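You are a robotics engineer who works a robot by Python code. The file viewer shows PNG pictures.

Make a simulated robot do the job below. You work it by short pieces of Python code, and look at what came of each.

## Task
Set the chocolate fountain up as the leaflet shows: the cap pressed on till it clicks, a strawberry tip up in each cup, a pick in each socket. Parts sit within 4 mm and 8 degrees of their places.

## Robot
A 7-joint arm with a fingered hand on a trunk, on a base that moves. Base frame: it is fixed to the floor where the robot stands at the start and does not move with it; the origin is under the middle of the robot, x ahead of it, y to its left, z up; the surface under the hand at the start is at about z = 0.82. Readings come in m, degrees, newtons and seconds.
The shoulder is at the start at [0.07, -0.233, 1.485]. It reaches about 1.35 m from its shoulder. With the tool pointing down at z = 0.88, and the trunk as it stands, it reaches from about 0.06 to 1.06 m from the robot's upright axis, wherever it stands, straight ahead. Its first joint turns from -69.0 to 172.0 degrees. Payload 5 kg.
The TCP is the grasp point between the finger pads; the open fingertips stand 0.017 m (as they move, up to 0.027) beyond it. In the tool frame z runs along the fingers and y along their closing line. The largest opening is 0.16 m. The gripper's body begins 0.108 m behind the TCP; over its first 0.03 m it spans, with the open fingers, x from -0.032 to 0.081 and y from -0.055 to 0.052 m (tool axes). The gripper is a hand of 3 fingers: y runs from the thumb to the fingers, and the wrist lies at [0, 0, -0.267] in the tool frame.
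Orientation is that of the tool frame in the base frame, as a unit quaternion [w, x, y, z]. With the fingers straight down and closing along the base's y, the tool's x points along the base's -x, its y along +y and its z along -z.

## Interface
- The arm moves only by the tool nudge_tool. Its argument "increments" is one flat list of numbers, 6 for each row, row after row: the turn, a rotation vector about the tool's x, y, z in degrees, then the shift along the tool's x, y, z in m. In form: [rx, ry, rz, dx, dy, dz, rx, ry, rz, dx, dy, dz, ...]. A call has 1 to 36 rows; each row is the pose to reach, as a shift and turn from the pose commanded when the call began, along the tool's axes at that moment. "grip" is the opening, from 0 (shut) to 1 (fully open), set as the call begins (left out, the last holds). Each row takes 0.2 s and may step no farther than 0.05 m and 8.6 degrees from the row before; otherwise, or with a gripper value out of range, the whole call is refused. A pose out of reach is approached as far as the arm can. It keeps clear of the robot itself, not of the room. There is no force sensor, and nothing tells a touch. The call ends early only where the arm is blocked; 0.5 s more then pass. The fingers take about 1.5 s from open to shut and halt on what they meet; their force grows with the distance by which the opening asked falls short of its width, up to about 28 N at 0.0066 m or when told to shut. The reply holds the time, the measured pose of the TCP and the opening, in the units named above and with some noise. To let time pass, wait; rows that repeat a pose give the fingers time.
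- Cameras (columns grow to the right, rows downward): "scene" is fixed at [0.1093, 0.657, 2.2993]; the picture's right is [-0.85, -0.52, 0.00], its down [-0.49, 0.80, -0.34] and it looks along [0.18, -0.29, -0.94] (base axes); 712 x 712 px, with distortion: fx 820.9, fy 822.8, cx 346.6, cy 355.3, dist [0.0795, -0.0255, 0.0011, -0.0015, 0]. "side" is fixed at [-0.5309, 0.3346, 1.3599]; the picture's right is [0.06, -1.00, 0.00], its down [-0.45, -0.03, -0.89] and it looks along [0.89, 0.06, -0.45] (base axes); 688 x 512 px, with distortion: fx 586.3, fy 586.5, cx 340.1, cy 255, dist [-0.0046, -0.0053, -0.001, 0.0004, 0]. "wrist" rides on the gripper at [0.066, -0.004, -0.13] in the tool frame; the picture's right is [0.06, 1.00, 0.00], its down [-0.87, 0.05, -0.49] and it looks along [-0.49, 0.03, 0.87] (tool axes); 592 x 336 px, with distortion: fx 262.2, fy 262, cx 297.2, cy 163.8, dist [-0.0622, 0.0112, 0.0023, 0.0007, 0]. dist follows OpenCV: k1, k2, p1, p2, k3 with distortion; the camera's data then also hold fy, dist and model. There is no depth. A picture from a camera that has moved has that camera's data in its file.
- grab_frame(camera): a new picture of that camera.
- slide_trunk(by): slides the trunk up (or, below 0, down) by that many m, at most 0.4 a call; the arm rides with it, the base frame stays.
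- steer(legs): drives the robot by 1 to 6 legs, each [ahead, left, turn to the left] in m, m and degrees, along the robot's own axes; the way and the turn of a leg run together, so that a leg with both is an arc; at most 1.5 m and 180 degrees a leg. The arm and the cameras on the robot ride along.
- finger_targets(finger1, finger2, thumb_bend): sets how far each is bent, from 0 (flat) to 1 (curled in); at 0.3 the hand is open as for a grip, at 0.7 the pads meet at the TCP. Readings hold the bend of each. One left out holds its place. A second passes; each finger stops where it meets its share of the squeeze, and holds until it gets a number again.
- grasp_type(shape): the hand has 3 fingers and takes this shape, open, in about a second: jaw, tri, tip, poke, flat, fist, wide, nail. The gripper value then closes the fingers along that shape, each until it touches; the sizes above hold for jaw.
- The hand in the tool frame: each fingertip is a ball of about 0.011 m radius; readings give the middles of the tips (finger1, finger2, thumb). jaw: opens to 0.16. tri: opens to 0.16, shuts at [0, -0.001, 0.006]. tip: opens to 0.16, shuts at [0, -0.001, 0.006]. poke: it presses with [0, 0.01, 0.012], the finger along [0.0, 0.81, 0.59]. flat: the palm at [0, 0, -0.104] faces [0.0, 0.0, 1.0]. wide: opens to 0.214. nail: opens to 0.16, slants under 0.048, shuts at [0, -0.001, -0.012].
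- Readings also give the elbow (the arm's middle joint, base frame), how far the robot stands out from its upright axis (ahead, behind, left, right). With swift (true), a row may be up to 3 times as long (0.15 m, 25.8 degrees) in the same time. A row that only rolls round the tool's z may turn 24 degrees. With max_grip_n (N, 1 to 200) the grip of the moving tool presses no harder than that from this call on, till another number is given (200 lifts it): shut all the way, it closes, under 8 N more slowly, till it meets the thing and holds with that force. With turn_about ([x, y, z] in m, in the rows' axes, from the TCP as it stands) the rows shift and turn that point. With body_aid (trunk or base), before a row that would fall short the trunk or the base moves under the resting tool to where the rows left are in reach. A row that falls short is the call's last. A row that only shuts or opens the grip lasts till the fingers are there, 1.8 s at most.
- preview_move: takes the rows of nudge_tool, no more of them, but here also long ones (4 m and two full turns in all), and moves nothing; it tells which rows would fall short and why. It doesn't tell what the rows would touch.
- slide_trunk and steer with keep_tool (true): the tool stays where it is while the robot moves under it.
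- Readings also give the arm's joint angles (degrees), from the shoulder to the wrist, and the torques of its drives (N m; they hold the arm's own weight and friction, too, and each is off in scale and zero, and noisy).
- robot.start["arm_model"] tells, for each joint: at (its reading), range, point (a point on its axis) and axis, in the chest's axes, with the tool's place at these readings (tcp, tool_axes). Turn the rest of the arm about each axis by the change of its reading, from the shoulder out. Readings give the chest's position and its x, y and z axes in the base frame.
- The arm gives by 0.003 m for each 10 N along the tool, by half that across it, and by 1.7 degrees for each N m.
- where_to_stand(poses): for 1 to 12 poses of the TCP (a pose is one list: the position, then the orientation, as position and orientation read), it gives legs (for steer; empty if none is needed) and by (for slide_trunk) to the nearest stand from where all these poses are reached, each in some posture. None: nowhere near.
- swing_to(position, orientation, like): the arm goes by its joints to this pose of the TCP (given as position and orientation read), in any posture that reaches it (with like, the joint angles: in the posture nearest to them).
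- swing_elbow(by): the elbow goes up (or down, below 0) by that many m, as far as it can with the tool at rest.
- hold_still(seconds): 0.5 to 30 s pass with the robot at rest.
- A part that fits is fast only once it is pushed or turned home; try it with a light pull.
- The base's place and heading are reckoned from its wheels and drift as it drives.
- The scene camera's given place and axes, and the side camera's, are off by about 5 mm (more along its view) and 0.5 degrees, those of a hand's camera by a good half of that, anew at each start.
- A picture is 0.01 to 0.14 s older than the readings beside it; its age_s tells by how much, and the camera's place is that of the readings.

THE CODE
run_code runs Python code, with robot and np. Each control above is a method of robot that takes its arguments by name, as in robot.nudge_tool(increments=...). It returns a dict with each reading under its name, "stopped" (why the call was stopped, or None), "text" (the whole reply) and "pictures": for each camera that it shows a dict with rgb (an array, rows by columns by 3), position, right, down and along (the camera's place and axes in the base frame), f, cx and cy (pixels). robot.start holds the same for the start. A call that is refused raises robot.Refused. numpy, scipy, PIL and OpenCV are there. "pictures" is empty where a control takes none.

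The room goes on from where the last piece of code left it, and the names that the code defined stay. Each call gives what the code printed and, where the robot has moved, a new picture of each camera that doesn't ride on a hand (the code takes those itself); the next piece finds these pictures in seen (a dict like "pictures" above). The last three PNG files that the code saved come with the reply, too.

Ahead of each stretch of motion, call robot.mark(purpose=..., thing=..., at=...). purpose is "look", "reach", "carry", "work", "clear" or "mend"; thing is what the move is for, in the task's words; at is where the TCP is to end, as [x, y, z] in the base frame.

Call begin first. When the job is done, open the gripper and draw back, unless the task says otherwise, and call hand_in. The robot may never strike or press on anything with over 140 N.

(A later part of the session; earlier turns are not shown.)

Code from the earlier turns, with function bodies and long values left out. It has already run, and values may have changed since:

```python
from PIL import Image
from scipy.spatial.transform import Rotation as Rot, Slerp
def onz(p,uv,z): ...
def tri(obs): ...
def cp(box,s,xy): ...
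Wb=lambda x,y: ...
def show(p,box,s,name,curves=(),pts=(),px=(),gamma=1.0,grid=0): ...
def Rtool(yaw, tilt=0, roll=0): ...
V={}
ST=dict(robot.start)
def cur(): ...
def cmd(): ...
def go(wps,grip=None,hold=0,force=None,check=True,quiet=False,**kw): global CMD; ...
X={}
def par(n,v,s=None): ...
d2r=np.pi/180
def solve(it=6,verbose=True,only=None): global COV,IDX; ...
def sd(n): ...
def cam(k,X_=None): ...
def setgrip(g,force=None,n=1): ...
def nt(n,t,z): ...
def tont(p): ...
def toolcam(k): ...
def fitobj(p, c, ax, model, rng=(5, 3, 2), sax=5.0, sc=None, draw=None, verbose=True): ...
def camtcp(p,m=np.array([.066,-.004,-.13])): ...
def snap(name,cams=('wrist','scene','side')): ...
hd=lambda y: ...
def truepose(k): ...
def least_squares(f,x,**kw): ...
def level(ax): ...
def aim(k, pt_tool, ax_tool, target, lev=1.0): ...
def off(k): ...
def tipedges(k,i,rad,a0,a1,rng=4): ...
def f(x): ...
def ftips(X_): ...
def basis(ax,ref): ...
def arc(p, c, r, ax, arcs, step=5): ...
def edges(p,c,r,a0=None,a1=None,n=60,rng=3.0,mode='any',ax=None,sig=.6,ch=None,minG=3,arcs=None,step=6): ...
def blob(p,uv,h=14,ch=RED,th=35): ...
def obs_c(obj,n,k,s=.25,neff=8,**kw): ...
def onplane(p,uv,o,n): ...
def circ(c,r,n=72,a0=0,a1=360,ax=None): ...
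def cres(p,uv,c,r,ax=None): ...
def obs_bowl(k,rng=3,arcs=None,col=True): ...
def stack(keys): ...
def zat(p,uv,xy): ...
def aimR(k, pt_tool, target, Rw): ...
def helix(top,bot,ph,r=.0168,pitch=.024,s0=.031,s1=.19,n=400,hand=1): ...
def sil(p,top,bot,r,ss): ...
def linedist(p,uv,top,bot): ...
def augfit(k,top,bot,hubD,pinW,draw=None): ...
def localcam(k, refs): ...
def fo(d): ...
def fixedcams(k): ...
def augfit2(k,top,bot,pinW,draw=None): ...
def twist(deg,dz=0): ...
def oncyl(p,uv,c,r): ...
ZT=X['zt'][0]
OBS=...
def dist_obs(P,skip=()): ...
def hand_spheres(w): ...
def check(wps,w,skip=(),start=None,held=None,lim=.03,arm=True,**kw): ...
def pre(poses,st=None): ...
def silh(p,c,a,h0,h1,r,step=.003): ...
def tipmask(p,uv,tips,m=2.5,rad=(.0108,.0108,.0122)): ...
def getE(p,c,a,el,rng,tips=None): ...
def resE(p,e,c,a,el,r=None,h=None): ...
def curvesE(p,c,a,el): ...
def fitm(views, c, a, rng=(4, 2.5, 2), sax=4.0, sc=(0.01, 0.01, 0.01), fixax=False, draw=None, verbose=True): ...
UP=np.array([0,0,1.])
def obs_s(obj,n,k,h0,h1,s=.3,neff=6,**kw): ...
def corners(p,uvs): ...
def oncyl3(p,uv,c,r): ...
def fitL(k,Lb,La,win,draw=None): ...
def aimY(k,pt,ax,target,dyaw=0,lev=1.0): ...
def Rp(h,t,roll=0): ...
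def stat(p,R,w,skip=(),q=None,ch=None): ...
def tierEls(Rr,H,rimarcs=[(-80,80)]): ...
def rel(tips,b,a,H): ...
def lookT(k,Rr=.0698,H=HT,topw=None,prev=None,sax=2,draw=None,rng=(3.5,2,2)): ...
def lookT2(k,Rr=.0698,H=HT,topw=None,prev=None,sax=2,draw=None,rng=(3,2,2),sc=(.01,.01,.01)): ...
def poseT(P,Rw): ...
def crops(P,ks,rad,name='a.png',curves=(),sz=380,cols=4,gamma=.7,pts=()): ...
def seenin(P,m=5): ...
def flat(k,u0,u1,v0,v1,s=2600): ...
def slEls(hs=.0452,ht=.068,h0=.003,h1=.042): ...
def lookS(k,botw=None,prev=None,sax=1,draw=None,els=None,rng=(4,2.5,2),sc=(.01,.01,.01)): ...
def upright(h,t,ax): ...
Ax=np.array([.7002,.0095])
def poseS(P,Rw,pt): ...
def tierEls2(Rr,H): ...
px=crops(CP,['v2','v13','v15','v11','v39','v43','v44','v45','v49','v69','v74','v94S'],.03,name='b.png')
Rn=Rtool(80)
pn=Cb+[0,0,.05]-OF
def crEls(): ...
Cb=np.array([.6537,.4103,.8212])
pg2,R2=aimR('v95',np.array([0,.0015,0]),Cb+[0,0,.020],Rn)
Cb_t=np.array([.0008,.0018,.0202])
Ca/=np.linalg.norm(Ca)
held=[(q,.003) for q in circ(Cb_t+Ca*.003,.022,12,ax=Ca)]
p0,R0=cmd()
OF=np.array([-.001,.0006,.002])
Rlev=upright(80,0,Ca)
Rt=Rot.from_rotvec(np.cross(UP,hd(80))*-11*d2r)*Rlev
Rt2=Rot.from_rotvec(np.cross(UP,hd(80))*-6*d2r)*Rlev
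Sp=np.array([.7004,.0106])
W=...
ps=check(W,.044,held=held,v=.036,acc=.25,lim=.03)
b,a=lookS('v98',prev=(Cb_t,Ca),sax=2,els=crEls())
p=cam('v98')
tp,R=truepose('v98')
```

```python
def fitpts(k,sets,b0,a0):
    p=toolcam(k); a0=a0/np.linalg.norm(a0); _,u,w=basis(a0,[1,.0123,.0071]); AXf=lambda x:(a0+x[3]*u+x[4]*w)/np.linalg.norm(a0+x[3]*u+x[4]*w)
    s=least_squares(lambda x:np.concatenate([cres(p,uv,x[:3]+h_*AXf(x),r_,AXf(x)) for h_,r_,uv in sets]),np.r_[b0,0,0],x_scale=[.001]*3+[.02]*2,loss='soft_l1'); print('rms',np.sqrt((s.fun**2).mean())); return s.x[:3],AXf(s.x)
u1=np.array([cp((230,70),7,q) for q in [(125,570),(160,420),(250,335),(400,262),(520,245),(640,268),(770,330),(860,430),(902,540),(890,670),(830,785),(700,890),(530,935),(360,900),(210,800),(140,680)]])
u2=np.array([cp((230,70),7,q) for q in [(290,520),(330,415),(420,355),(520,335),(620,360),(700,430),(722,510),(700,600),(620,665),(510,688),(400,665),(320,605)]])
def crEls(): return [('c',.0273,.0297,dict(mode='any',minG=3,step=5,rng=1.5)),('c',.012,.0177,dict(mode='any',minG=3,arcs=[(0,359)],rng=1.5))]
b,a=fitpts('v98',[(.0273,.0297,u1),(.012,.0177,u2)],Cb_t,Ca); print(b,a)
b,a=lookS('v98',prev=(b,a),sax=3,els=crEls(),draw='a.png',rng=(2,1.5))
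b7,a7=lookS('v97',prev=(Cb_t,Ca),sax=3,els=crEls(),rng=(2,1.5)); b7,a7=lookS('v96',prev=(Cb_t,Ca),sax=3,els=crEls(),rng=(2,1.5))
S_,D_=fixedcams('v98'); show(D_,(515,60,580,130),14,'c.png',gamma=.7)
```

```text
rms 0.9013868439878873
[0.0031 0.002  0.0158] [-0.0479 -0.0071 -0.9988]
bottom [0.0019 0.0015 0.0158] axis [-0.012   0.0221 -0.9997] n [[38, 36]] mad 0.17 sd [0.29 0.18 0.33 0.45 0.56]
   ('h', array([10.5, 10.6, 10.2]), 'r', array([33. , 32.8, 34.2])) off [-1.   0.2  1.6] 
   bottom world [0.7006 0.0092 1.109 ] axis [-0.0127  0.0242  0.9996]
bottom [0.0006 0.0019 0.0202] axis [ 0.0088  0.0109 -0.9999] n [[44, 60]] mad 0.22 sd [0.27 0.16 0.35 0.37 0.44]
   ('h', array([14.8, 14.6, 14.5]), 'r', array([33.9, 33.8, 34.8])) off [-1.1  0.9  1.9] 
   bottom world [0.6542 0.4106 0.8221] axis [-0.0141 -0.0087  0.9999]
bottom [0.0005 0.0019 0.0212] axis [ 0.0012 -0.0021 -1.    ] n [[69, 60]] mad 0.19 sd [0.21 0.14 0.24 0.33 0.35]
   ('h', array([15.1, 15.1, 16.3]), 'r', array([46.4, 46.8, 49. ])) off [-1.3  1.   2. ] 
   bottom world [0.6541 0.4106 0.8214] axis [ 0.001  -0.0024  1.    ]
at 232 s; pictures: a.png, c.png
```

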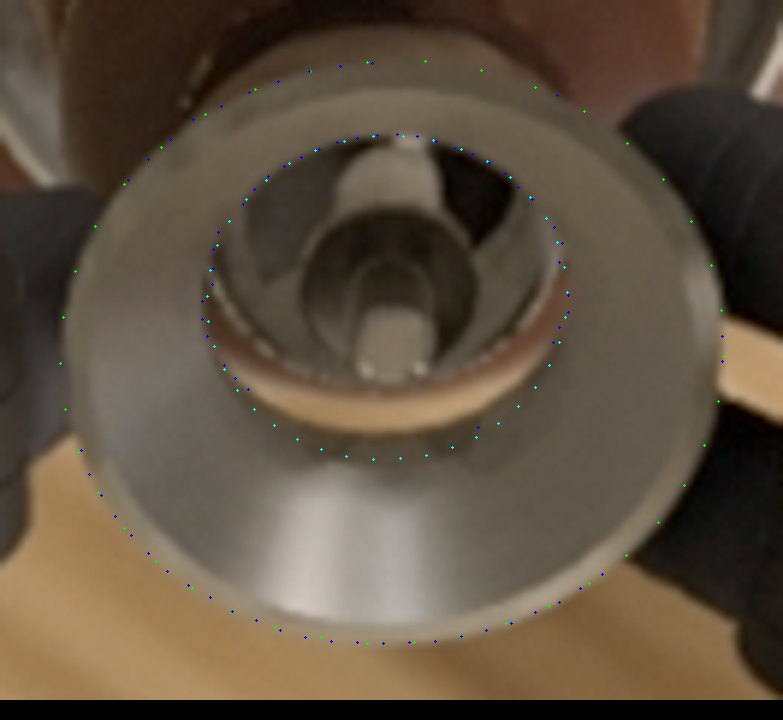

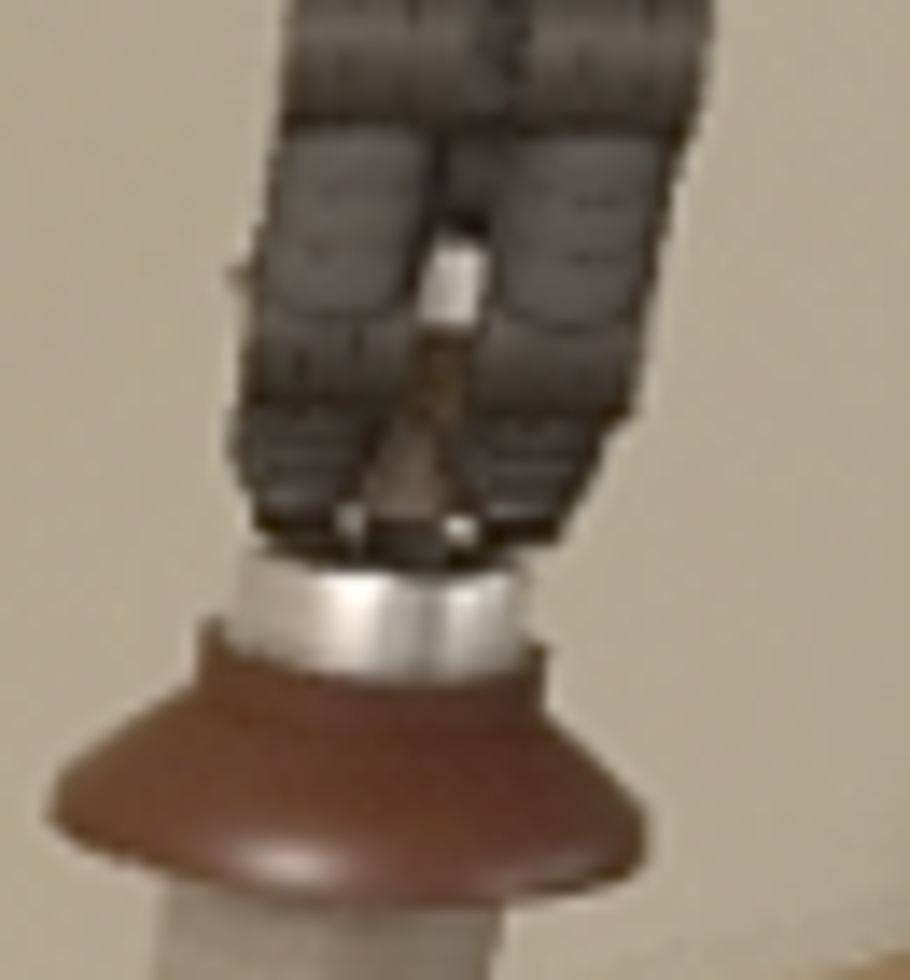

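```python
Cb_t,Ca=b,a
w1=aim('v98',Cb_t,Ca,np.r_[.7003,.0105,1.102],lev=.7); w2=aim('v98',Cb_t,Ca,np.r_[.7003,.0105,1.0862],lev=.7)
go([w1+(.005,.001),w2+(.006,)]); snap('v99'); b,a=lookS('v99',prev=(Cb_t,Ca),sax=3,els=crEls(),draw='a.png',rng=(3,2,1.5)); print(ST['joint torques'])
S_,D_=fixedcams('v99'); show(D_,(515,60,580,130),14,'c.png',gamma=.7)
```

```text
t 233.4 pos [0.7026, 0.0121, 1.1021] q [-0.005, -0.642, 0.766, 0.008] w 0.0415 stopped None 
   joints [112.3, 73.8, -119.4, 112.5, -80.3, 3.3, 2.9] chest z 1.4826 tips [[0.0155, 0.0317, 0.0058], [-0.015, 0.0299, 0.006], [0.0004, -0.0325, 0.0048]]
   rows 5 err mm [-0.7  0.4  1.7] deg [-0.15 -0.03 -0.07]
bottom [0.0015 0.0012 0.0158] axis [-0.0006  0.0316 -0.9995] n [[44, 41]] mad 0.12 sd [0.25 0.14 0.31 0.36 0.44]
   ('h', array([11. , 10.8, 10. ]), 'r', array([33.2, 32.8, 34.1])) off [-1.   0.6  2.2] 
   bottom world [0.7006 0.0111 1.0867] axis [-0.0125  0.0012  0.9999]
[33.95, -14.38, 16.35, -0.27, 0.22, -0.56, 0.0]
at 233 s; pictures: scene, side, a.png, c.png
```

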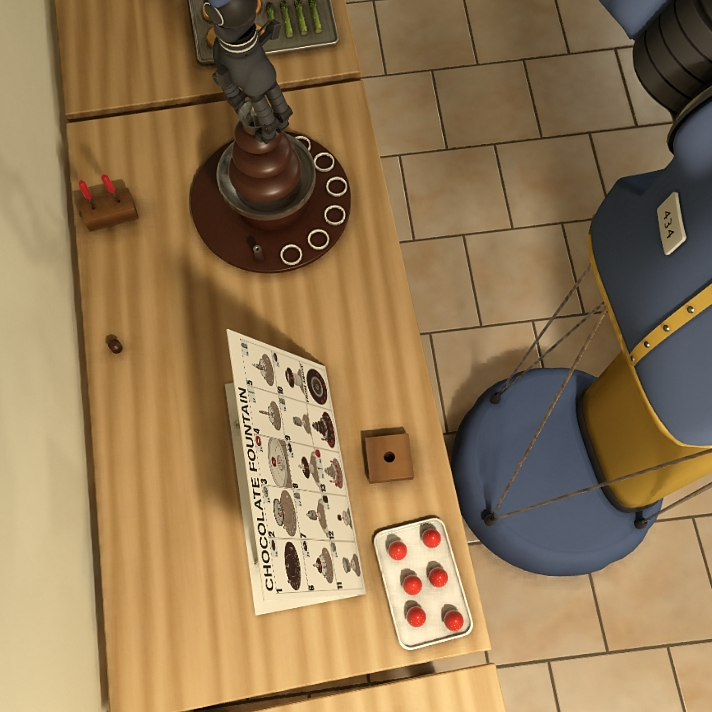

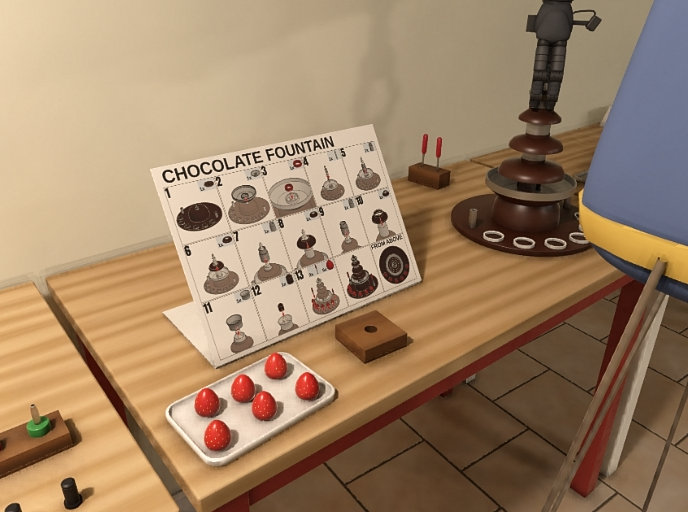

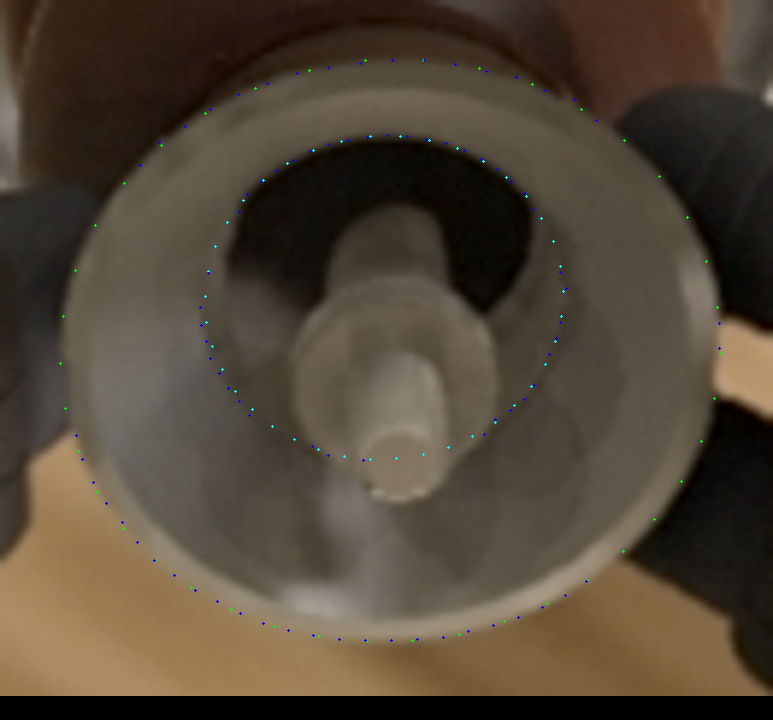

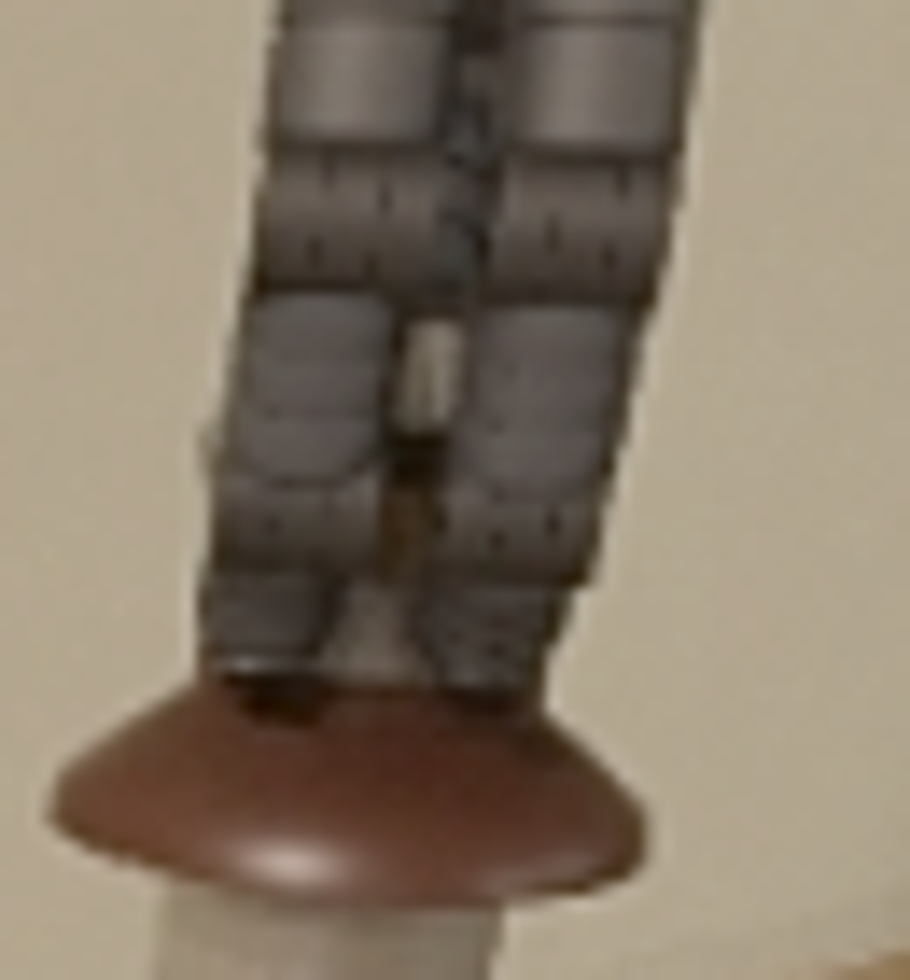

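```python
ob=[('v2',(228,175)),('v13',(610,165)),('v11',(1368,180)),('v39',(228,580)),('v43',(620,570)),('v44',(1002,572)),('v49',(250,940)),('v69',(606,955)),('v94S',(1345,990))]
c,e=tri([(cam(k),px(k,xy)) for k,xy in ob]); print(c,e)
par('oCap',c[:2]); par('capR',[.0105],[.002]); par('capB',[.8212,.0105],[.001,.0003])
for it in range(2):
    for k in ('v13','v15','v43','v44','v45','v49','v11','v69','v39'):
        obs_s('oCap','capR',k,.8245,.837,rng=2.5,mode='out',ch=(0,1,0),minG=4,step=.002); obs_c('oCap','capB',k,rng=2,mode='out',ch=(0,1,0),minG=4,arcs=[(-50,50)],step=12,s=.4)
    solve(verbose=it)
print(X['oCap'],sd('oCap'),X['capR'],X['capB'],tont(np.r_[X['oCap'],0]))
c=np.r_[X['oCap'],0]; rc=X['capR'][0]; zb=X['capB'][0]
px=crops(c+[0,0,.832],['v13','v44','v49','v11','v69','v94S'],.025,cols=3,sz=500,curves=[circ(c+[0,0,zb],rc,24),circ(c+[0,0,zb+.019],rc,24),circ(c+[0,0,zb+.024],.006,24)])
# wall foot seen in v66 / v95
for k,qs in (('v66',[(400,255),(600,300)]),('v95',[(100,385),(800,805)])):
    print([tont(onz(cam(k),np.array(Wb(*q)),.8212))[0] for q in qs])
```

```text
[0.7697 0.4309 0.83  ] [0.0015, 0.0015, 0.0005, 0.0006, 0.001, 0.0002, 0.0018, 0.0015, 0.0009]
cost 755.7 it 5
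wrist [-0.5  2.3 -4.7] [-0.08 -0.16 -0.08] +- [0.2 0.2 0.2] [0.04 0.04 0.03]
scene [ 1.   2.6 -3.4] [-0.2  -0.17 -0.15] +- [2.6 2.2 1.1] [0.08 0.09 0.16]
side [-2.9  3.7 -3.5] [-0.37  0.11 -0.56] +- [3.1 1.3 1.8] [0.06 0.15 0.11]
bad [(('oCrowncTop', 'v43'), 2.2), (('oCrowncTop', 'v84'), 1.9)]
[0.7703 0.432 ] [0.0004 0.0005] [0.0106] [0.82   0.0105] [ 0.8623 -0.1907  0.    ]
[np.float64(0.9141093437068879), np.float64(0.9153028188944189)]
[np.float64(0.9247915716174337), np.float64(0.9382908760506132)]
at 233 s; pictures: a.png
```

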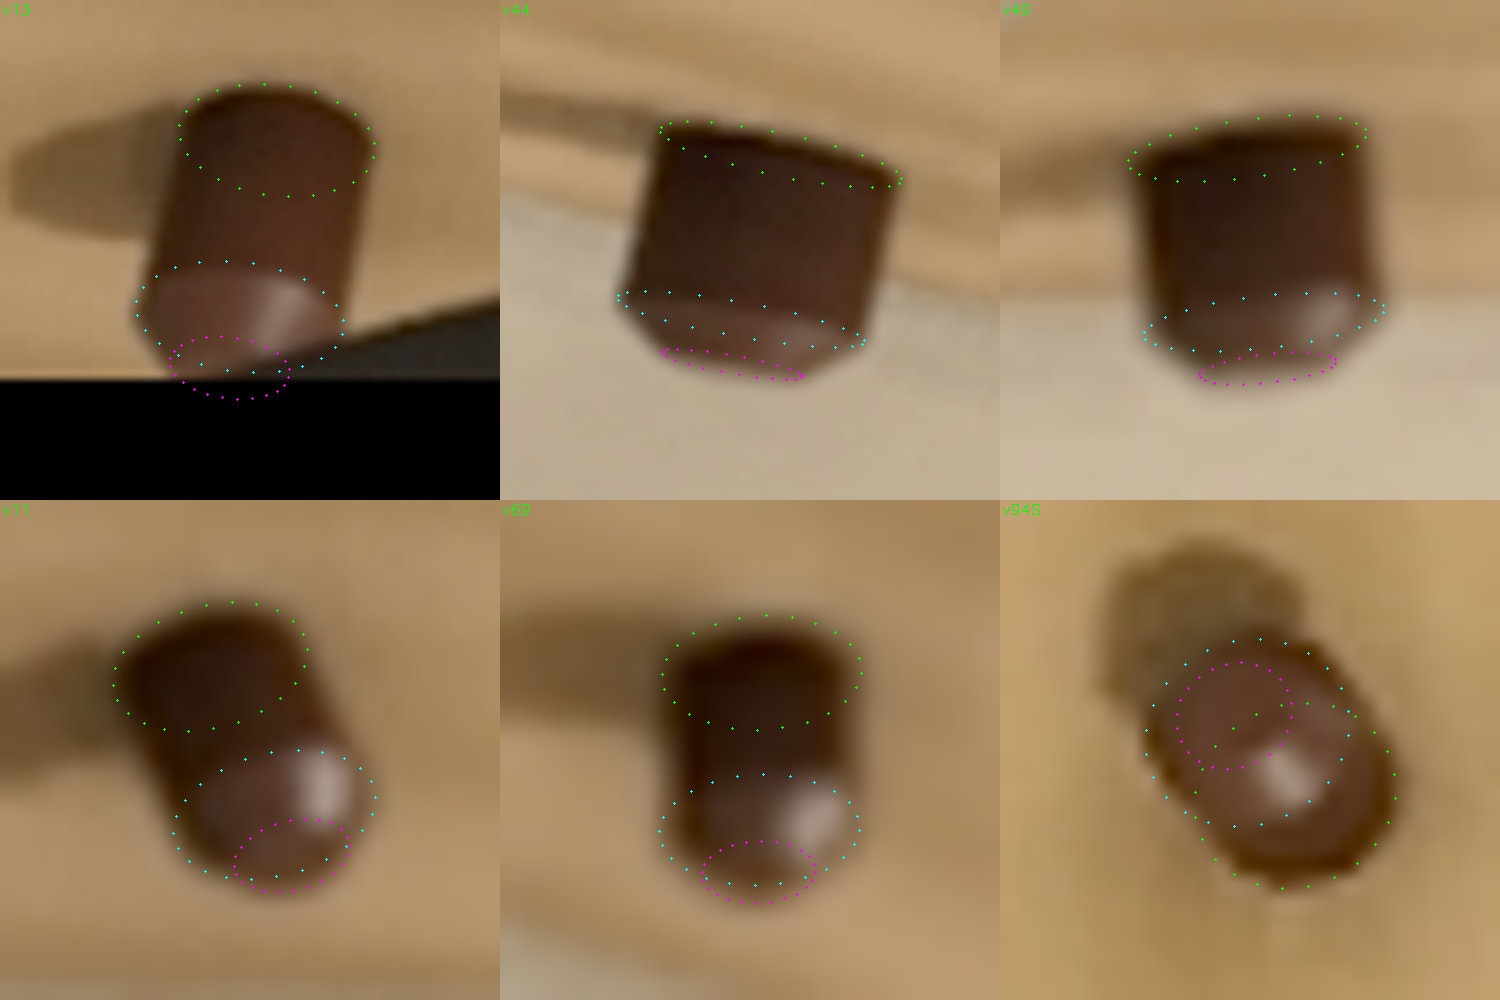

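```python
robot.mark(purpose='clear',thing='crown',at=list(map(float,cmd()[0])))
setgrip(.48,force=12); snap('v100'); b,a=lookS('v100',prev=(b,a),sax=3,els=crEls(),draw='a.png',rng=(3,2,1.5))
_hs=hand_spheres
def hand_spheres(w):
    C,Rr,N=_hs(w); return np.vstack([C,[(-.04,0,-.125),(-.04,0,-.145)]]),np.r_[Rr,.016,.016],N+['box']*2
OBS['stack']+=[(Sp,.0245,1.08,1.10),(Sp,.0297,1.105,1.1142)]
OBS['cap']=[(X['oCap'],.0106,ZT,.845)]
p0,R0=cmd(); Rn=Rtool(52,8); Kb=np.r_[X['oCap'],.8208]; OF=np.array([-.0016,.0003,.001]); KP=np.array([0,.0035,.0055]); pk=Kb+[0,0,.0145]-Rn.apply(KP)-OF; pn=pk-Rn.apply([0,0,.035])
W=[(p0+[0,.003,.06],Rtool(79,10),None,.03),(np.array([.725,.2,1.13]),Rtool(68,12),None,.1),(pn+[-.01,-.015,.06],Rn,None,.05),(pn,Rn,.025)]
ps=check(W,.077,lim=.05); check([(pk,Rn)],.035,start=(pn,Rn),lim=.05); pre(ps)
```

```text
t 234.8 pos [0.7025, 0.012, 1.102] q [-0.005, -0.642, 0.766, 0.008] w 0.0758 stopped None 
   joints [112.3, 73.8, -119.4, 112.6, -80.3, 3.3, 2.9] chest z 1.4826 tips [[0.0153, 0.0471, 0.0061], [-0.0149, 0.0476, 0.0061], [-0.0002, -0.0497, 0.0049]]
bottom [0.0015 0.0012 0.016 ] axis [-0.002   0.0229 -0.9997] n [[68, 39]] mad 0.11 sd [0.21 0.14 0.24 0.32 0.35]
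   ('h', array([11., 11., 10.]), 'r', array([47.7, 49. , 51.1])) off [-1.1  0.5  2.1] 
   bottom world [0.7005 0.011  1.0865] axis [-0.0037  0.001   1.    ]
18 rows; near: [('auger', 20, 'tip', 0), ('cap', 33, 'tip', 17), ('stack', 9, 'tip', 0), ('wall', 19, 'box', 17), ('table', 34, 'tip', 17)] joint margin 4 j5 row 0 [  82.   31. -109.   64.  -60.   -1.   29.]
4 rows; near: [('cap', 6, 'tip', 3), ('wall', 14, 'box', 3), ('table', -1, 'tip', 3)] joint margin 29 j5 row 3 [  81.   29. -114.   61.  -55.    2.   30.]
every row is in reach
at 235 s; pictures: scene, side, a.png
```

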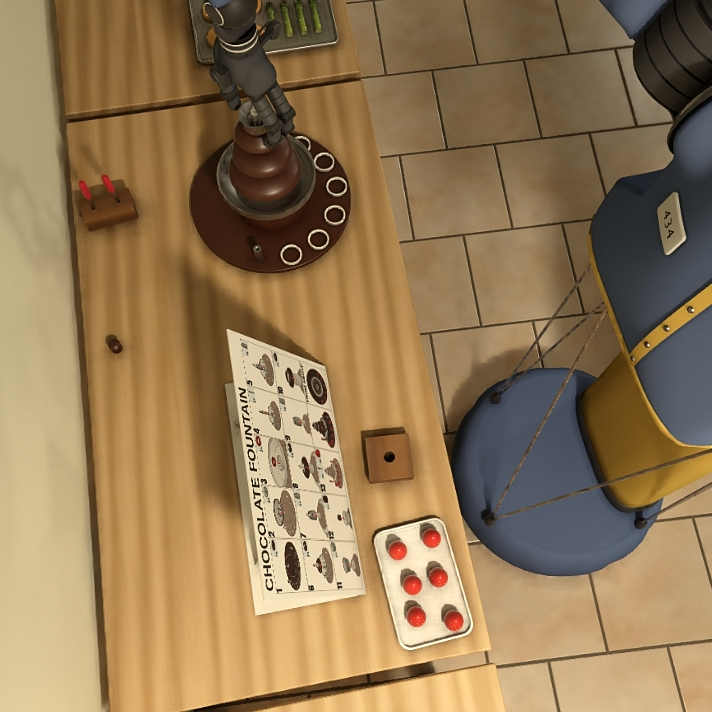

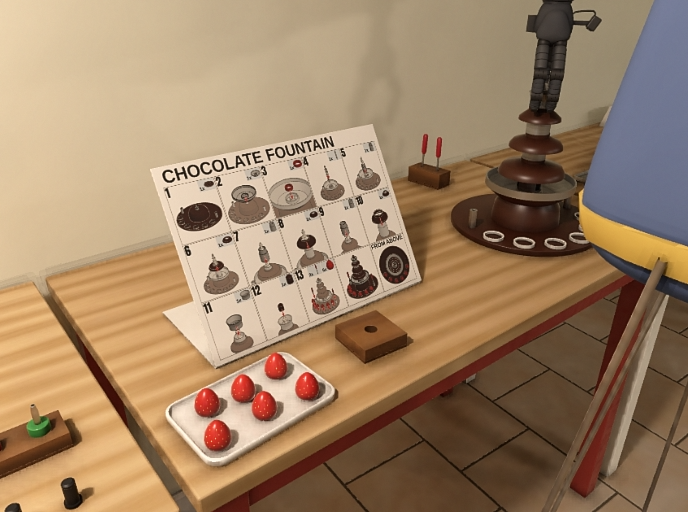

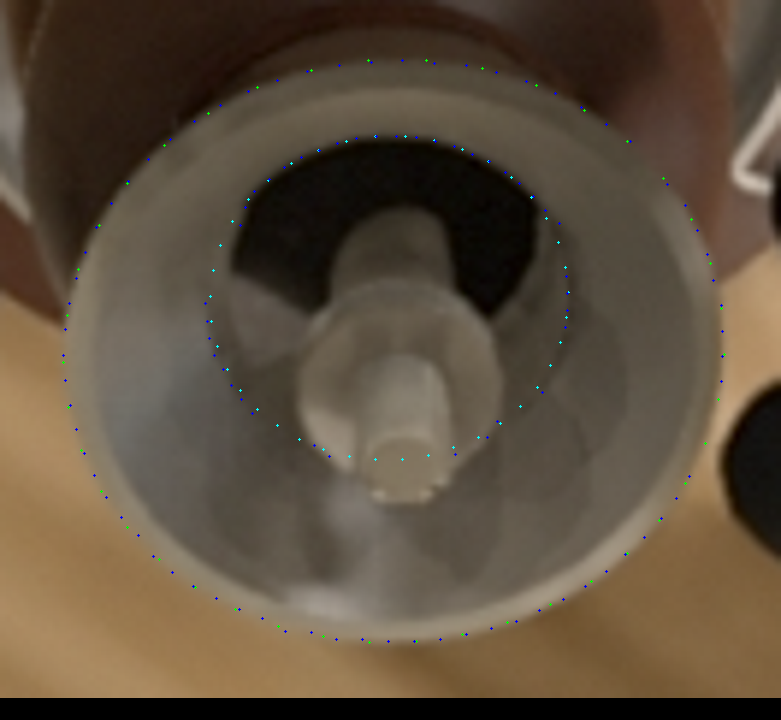

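```python
robot.mark(purpose='reach',thing='cap',at=list(map(float,pk)))
go(W); snap('v101')
def capEls(): return [('s',.002,.018,.0105,dict(minG=3,step=.002,mode='any')),('c',0,.0105,dict(arcs=[(-70,70)],minG=3,step=10)),('c',.019,.0105,dict(arcs=[(0,359)],minG=2,step=10,rng=2))]
b,a=lookS('v101',botw=Kb,sax=.2,els=capEls(),draw='a.png',sc=(.005,.005,.001))
Image.fromarray(V['v101']['rgb']).resize((1480,840),Image.BICUBIC).save('c.png')
```

```text
t 238.9 pos [0.7703, 0.4258, 0.876] q [0.064, -0.44, 0.895, 0.03] w 0.0762 stopped None 
   joints [86.0, 30.9, -117.2, 67.7, -54.6, 2.6, 33.4] chest z 1.4874 tips [[0.0147, 0.049, 0.0062], [-0.0156, 0.049, 0.0064], [-0.0002, -0.0497, 0.0049]]
   rows 18 err mm [-0.9  0.7  1.6] deg [-0.01 -0.18  0.35]
bottom [0.004  0.0033 0.0503] axis [-0.1419 -0.0015 -0.9899] n [[18, 15, 31]] mad 0.18 sd [0.32 0.09 0.92 0.21 0.19]
   ('h', array([42.1, 46.2, 45.6]), 'r', array([48.8, 47.7, 53. ])) off [-1.9  0.4  2.1] 
   bottom world [0.7686 0.4299 0.8262] axis [0.0007 0.0006 1.    ]
at 239 s; pictures: scene, side, a.png, c.png
```

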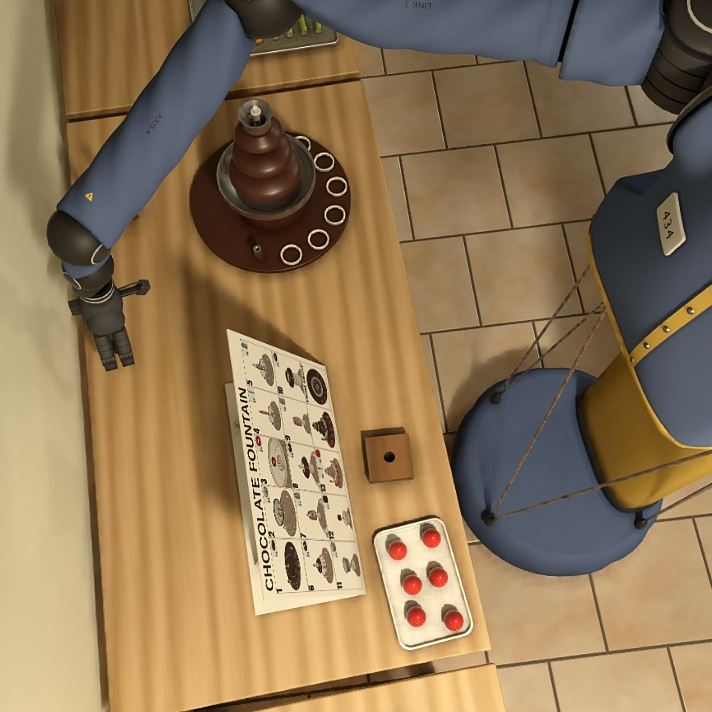

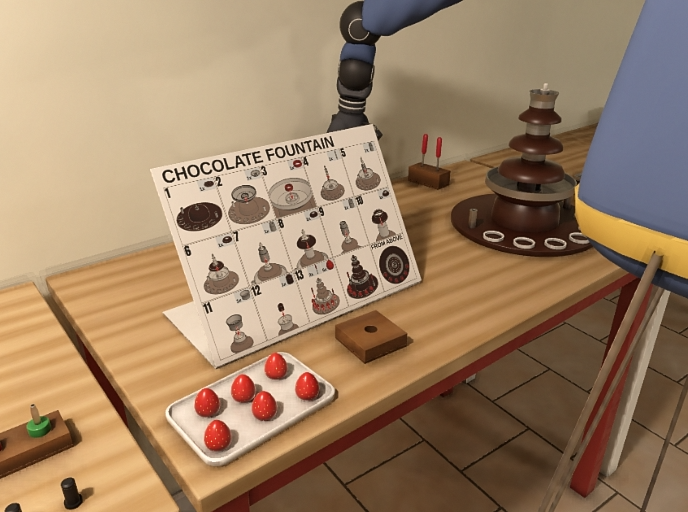

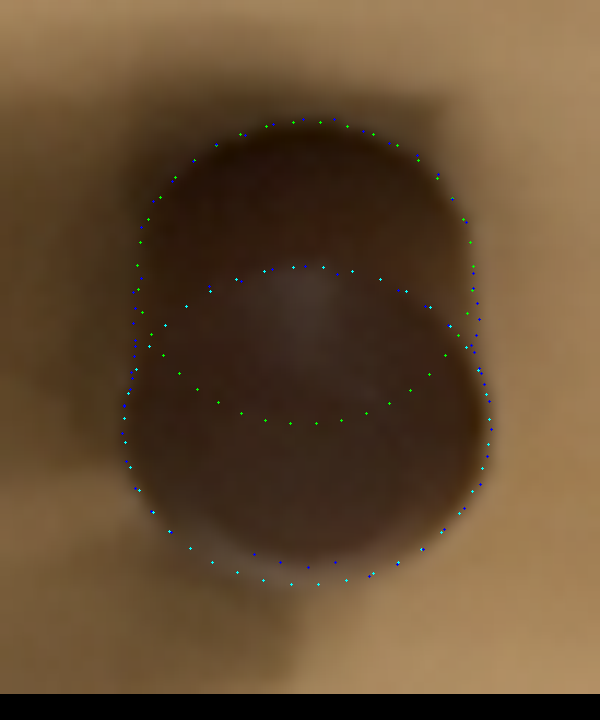

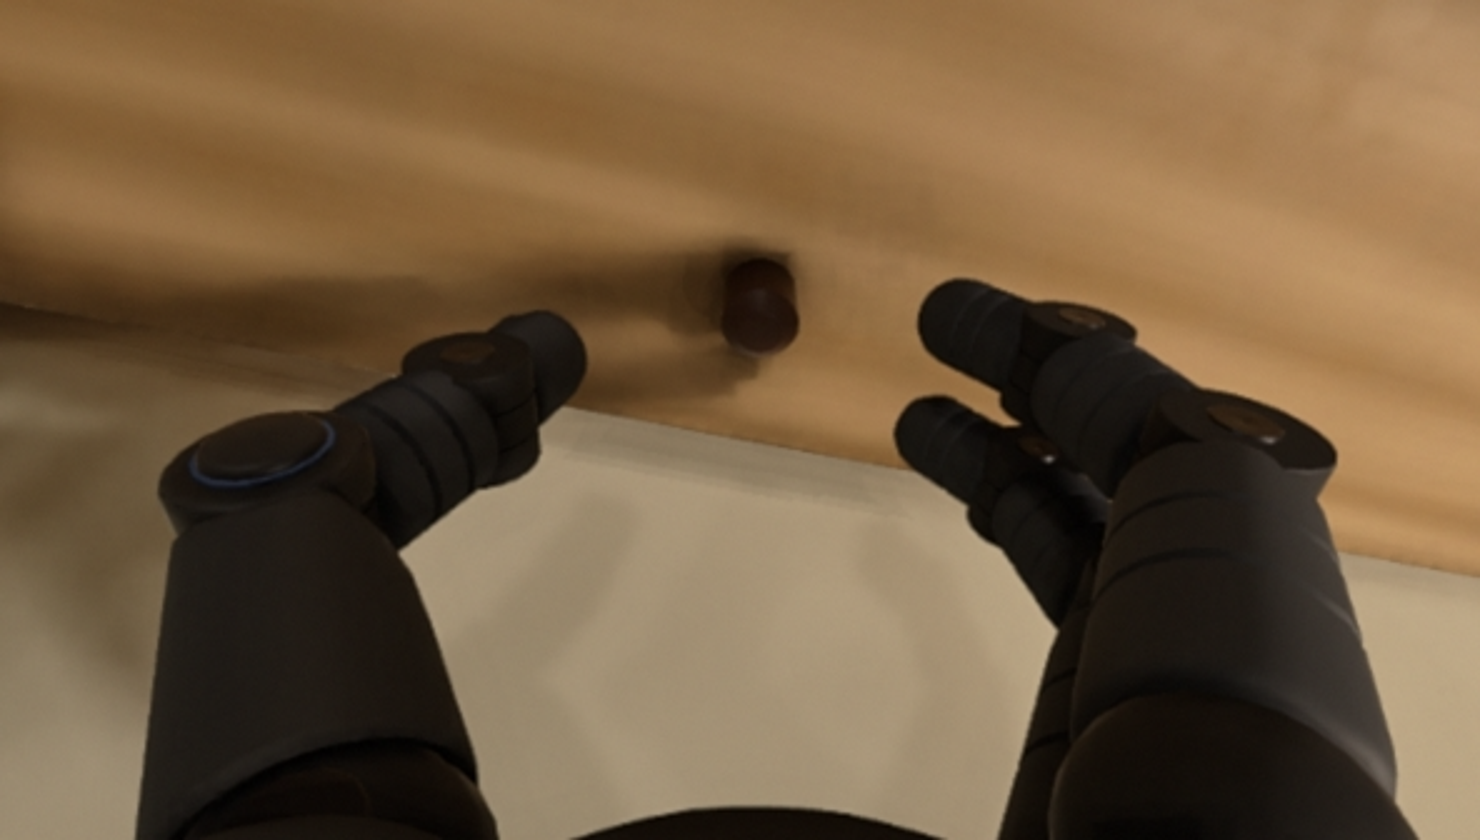

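```python
RC=.0108
def capEls(): return [('s',.002,.018,RC,dict(minG=3,step=.002,mode='any')),('c',0,RC,dict(arcs=[(-70,70)],minG=3,step=10)),('c',.019,RC,dict(arcs=[(0,359)],minG=2,step=10,rng=2))]
Kb=np.array([.7704,.4322,.8208]); pg2,R2=aimR('v101',KP,Kb+[0,0,.0143],Rn)
go([(pg2,R2,.014)],grip=.21,force=8); snap('v102',cams=('wrist',)); b,a=lookS('v102',botw=Kb,sax=.2,els=capEls(),draw='a.png',sc=(.005,.005,.0003))
d=b+a*.0143-KP; print(d)
Image.fromarray(show(V['v102'],(200,70,400,220),7,None,gamma=.6)).save('b.png')
```

```text
t 240.2 pos [0.7737, 0.429, 0.8406] q [0.062, -0.435, 0.898, 0.031] w 0.0356 stopped None 
   joints [83.1, 29.2, -117.0, 63.5, -52.9, 3.0, 32.2] chest z 1.4875 tips [[0.0156, 0.028, 0.0054], [-0.0155, 0.0286, 0.0064], [0.0003, -0.0274, 0.0038]]
   rows 4 err mm [-0.9 -0.   2.2] deg [ 0.06 -0.01  0.01]
bottom [0.0031 0.0041 0.02  ] axis [-0.1733  0.0019 -0.9849] n [[17, 10, 31]] mad 0.30 sd [0.22 0.1  0.29 0.78 0.19]
   ('h', array([12.3, 16.7, 16.4]), 'r', array([28.1, 29.2, 31.5])) off [-1.1 -0.1  2.5] 
   bottom world [0.7701 0.4313 0.8206] axis [0.0221 0.0269 0.9994]
[0.0006 0.0006 0.0005]
at 240 s; pictures: scene, side, a.png, b.png
```

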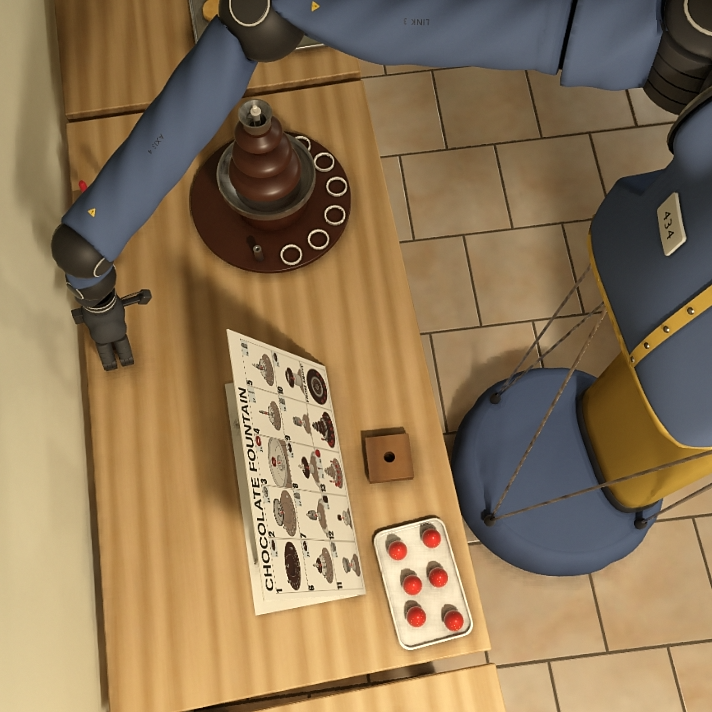

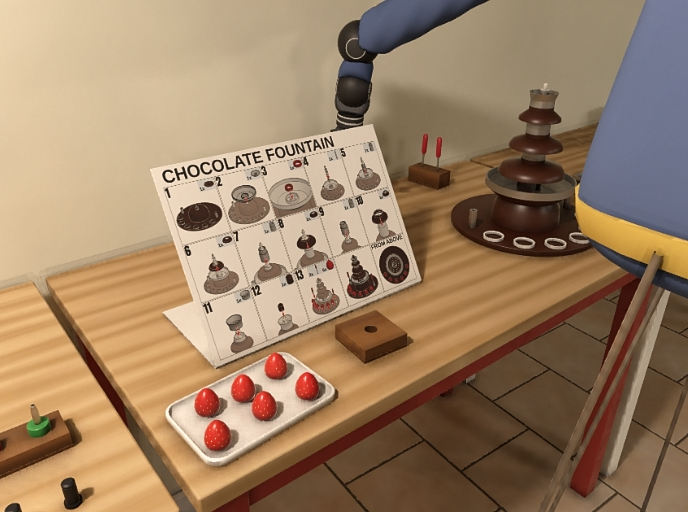

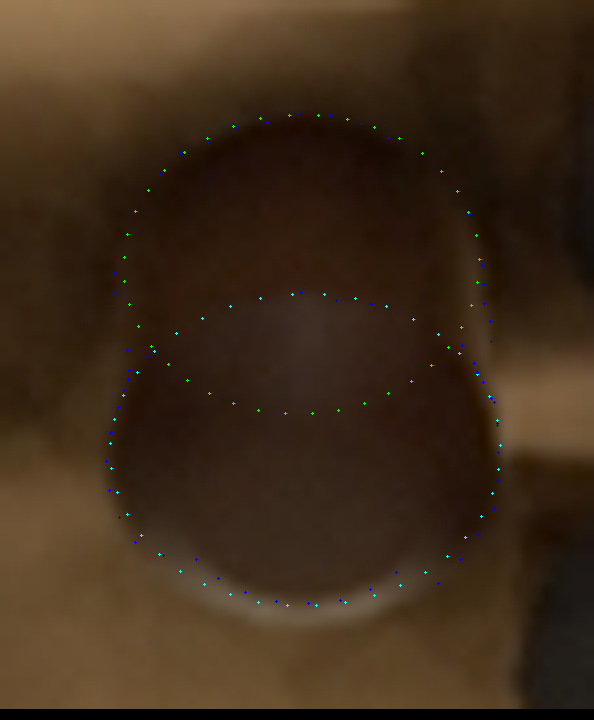

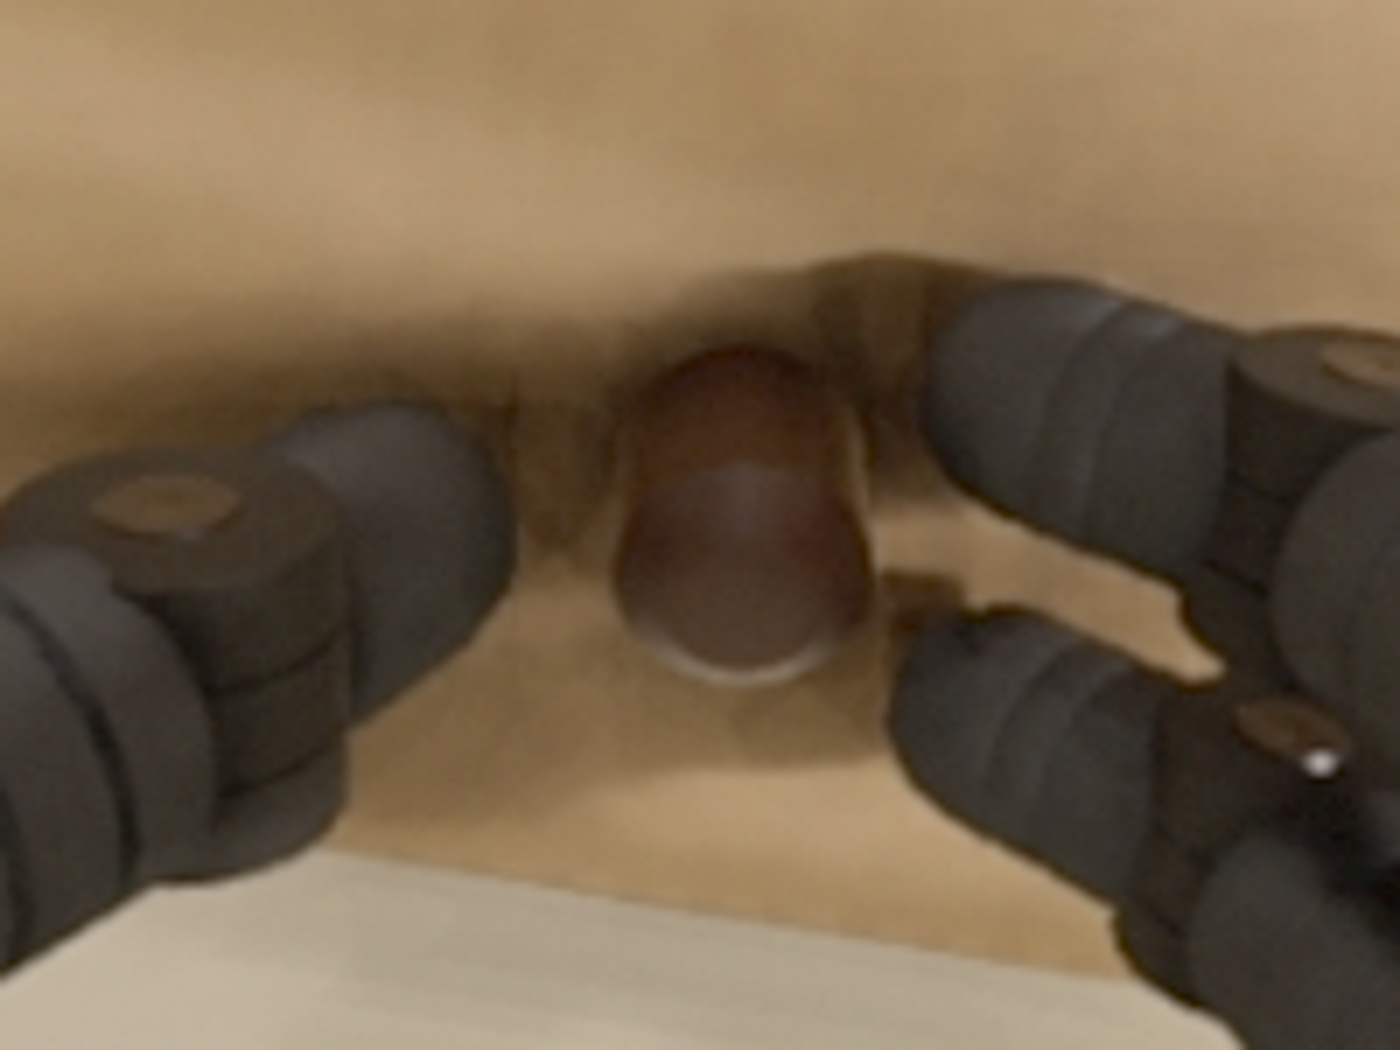

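```python
import inspect
print(cur())
```

```text
(array([0.7737, 0.429 , 0.8406]), Rotation.from_matrix(array([[-0.614 , -0.7848,  0.0843],
                            [-0.7771,  0.6198,  0.1096],
                            [-0.1383,  0.0017, -0.9904]])))
at 240 s; pictures: none, as the robot has not moved
```

```python
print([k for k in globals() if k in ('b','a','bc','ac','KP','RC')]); print(b,a,KP,RC)
robot.mark(purpose='reach',thing='cap',at=list(map(float,cur()[0])))
r=setgrip(0,force=8)
snap('v103')
print(ST['fingertips'])
bC,aC=lookS('v103',prev=(np.array([.003,.004,.020]),np.array([-.14,0,-.99])),els=capEls(),draw='a.png')
```

```text
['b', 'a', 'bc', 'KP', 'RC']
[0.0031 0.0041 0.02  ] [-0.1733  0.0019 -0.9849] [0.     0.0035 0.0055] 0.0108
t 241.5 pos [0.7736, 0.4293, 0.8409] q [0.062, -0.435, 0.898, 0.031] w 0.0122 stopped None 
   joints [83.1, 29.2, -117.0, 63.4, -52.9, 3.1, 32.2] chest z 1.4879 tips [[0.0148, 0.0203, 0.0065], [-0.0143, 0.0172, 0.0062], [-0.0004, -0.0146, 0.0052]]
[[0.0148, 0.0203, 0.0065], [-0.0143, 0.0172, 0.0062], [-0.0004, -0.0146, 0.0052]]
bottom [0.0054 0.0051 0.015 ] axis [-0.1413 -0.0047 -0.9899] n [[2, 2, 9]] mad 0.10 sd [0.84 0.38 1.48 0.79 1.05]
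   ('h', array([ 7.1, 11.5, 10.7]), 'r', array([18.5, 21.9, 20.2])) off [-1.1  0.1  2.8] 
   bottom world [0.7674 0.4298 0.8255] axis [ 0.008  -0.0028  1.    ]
at 241 s; pictures: scene, side, a.png
```

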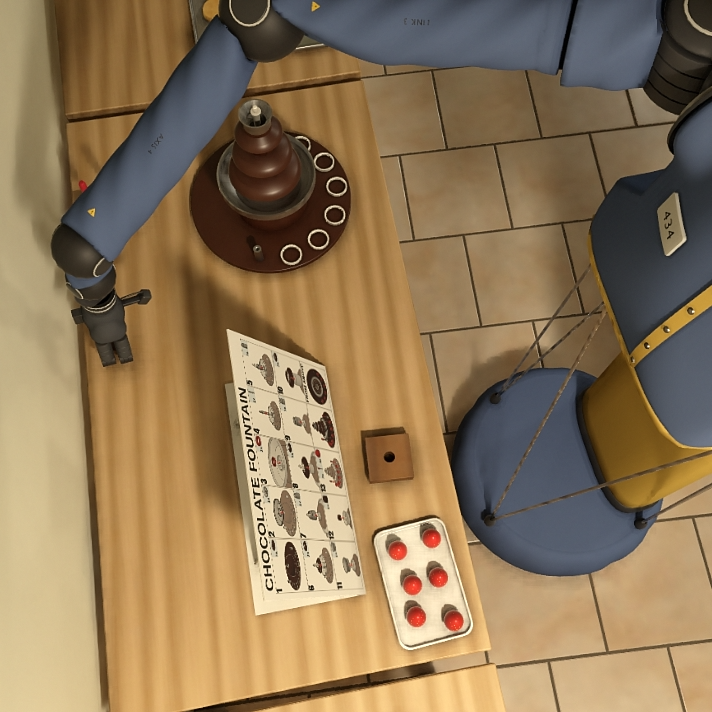

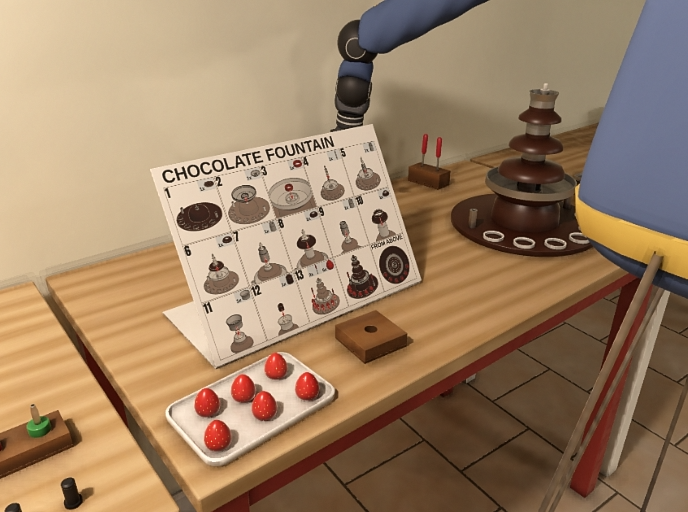

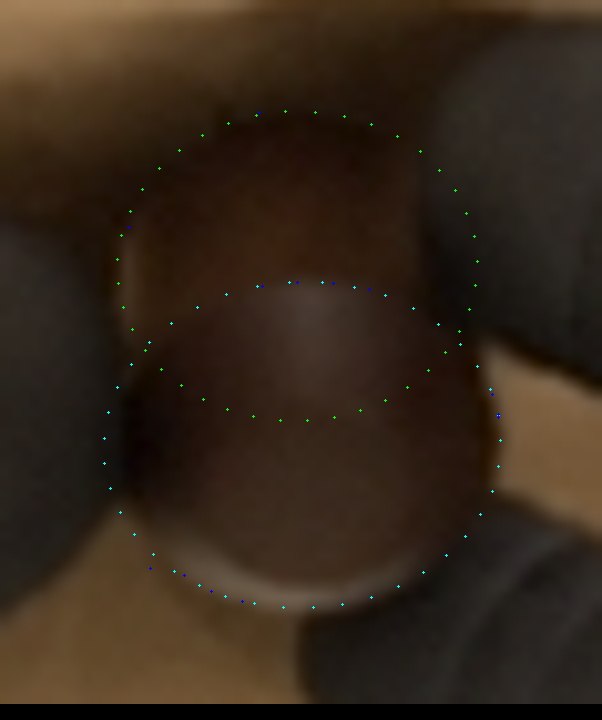

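```python
a1=show(cam('v102'),(220,90,400,250),4,None,gamma=.6); a2=show(cam('v103'),(220,90,400,250),4,None,gamma=.6)
Image.fromarray(np.hstack([a1,a2])).save('a.png')
Pin=np.array([.7000,.0095,1.132])
print(seenin(Pin))
px=crops(Pin,['v94','v95','v96','v97','v98','v99','v100','v103S','v103D'],.025,'b.png',curves=[circ(Pin,.0042),circ(Pin-[0,0,.013],.009)],cols=3)
```

```text
['v38', 'v39', 'v40_12', 'v40_23', 'v40_33', 'v40_42', 'v40_51', 'v40_60', 'v40_69', 'v41', 'v42', 'v46', 'v47', 'v63', 'v64', 'v69', 'v70', 'v78', 'v80', 'v84', 'v85', 'v86', 'v87', 'v92', 'v93', 'v94', 'v98', 'v99', 'v100']
at 241 s; pictures: a.png, b.png
```

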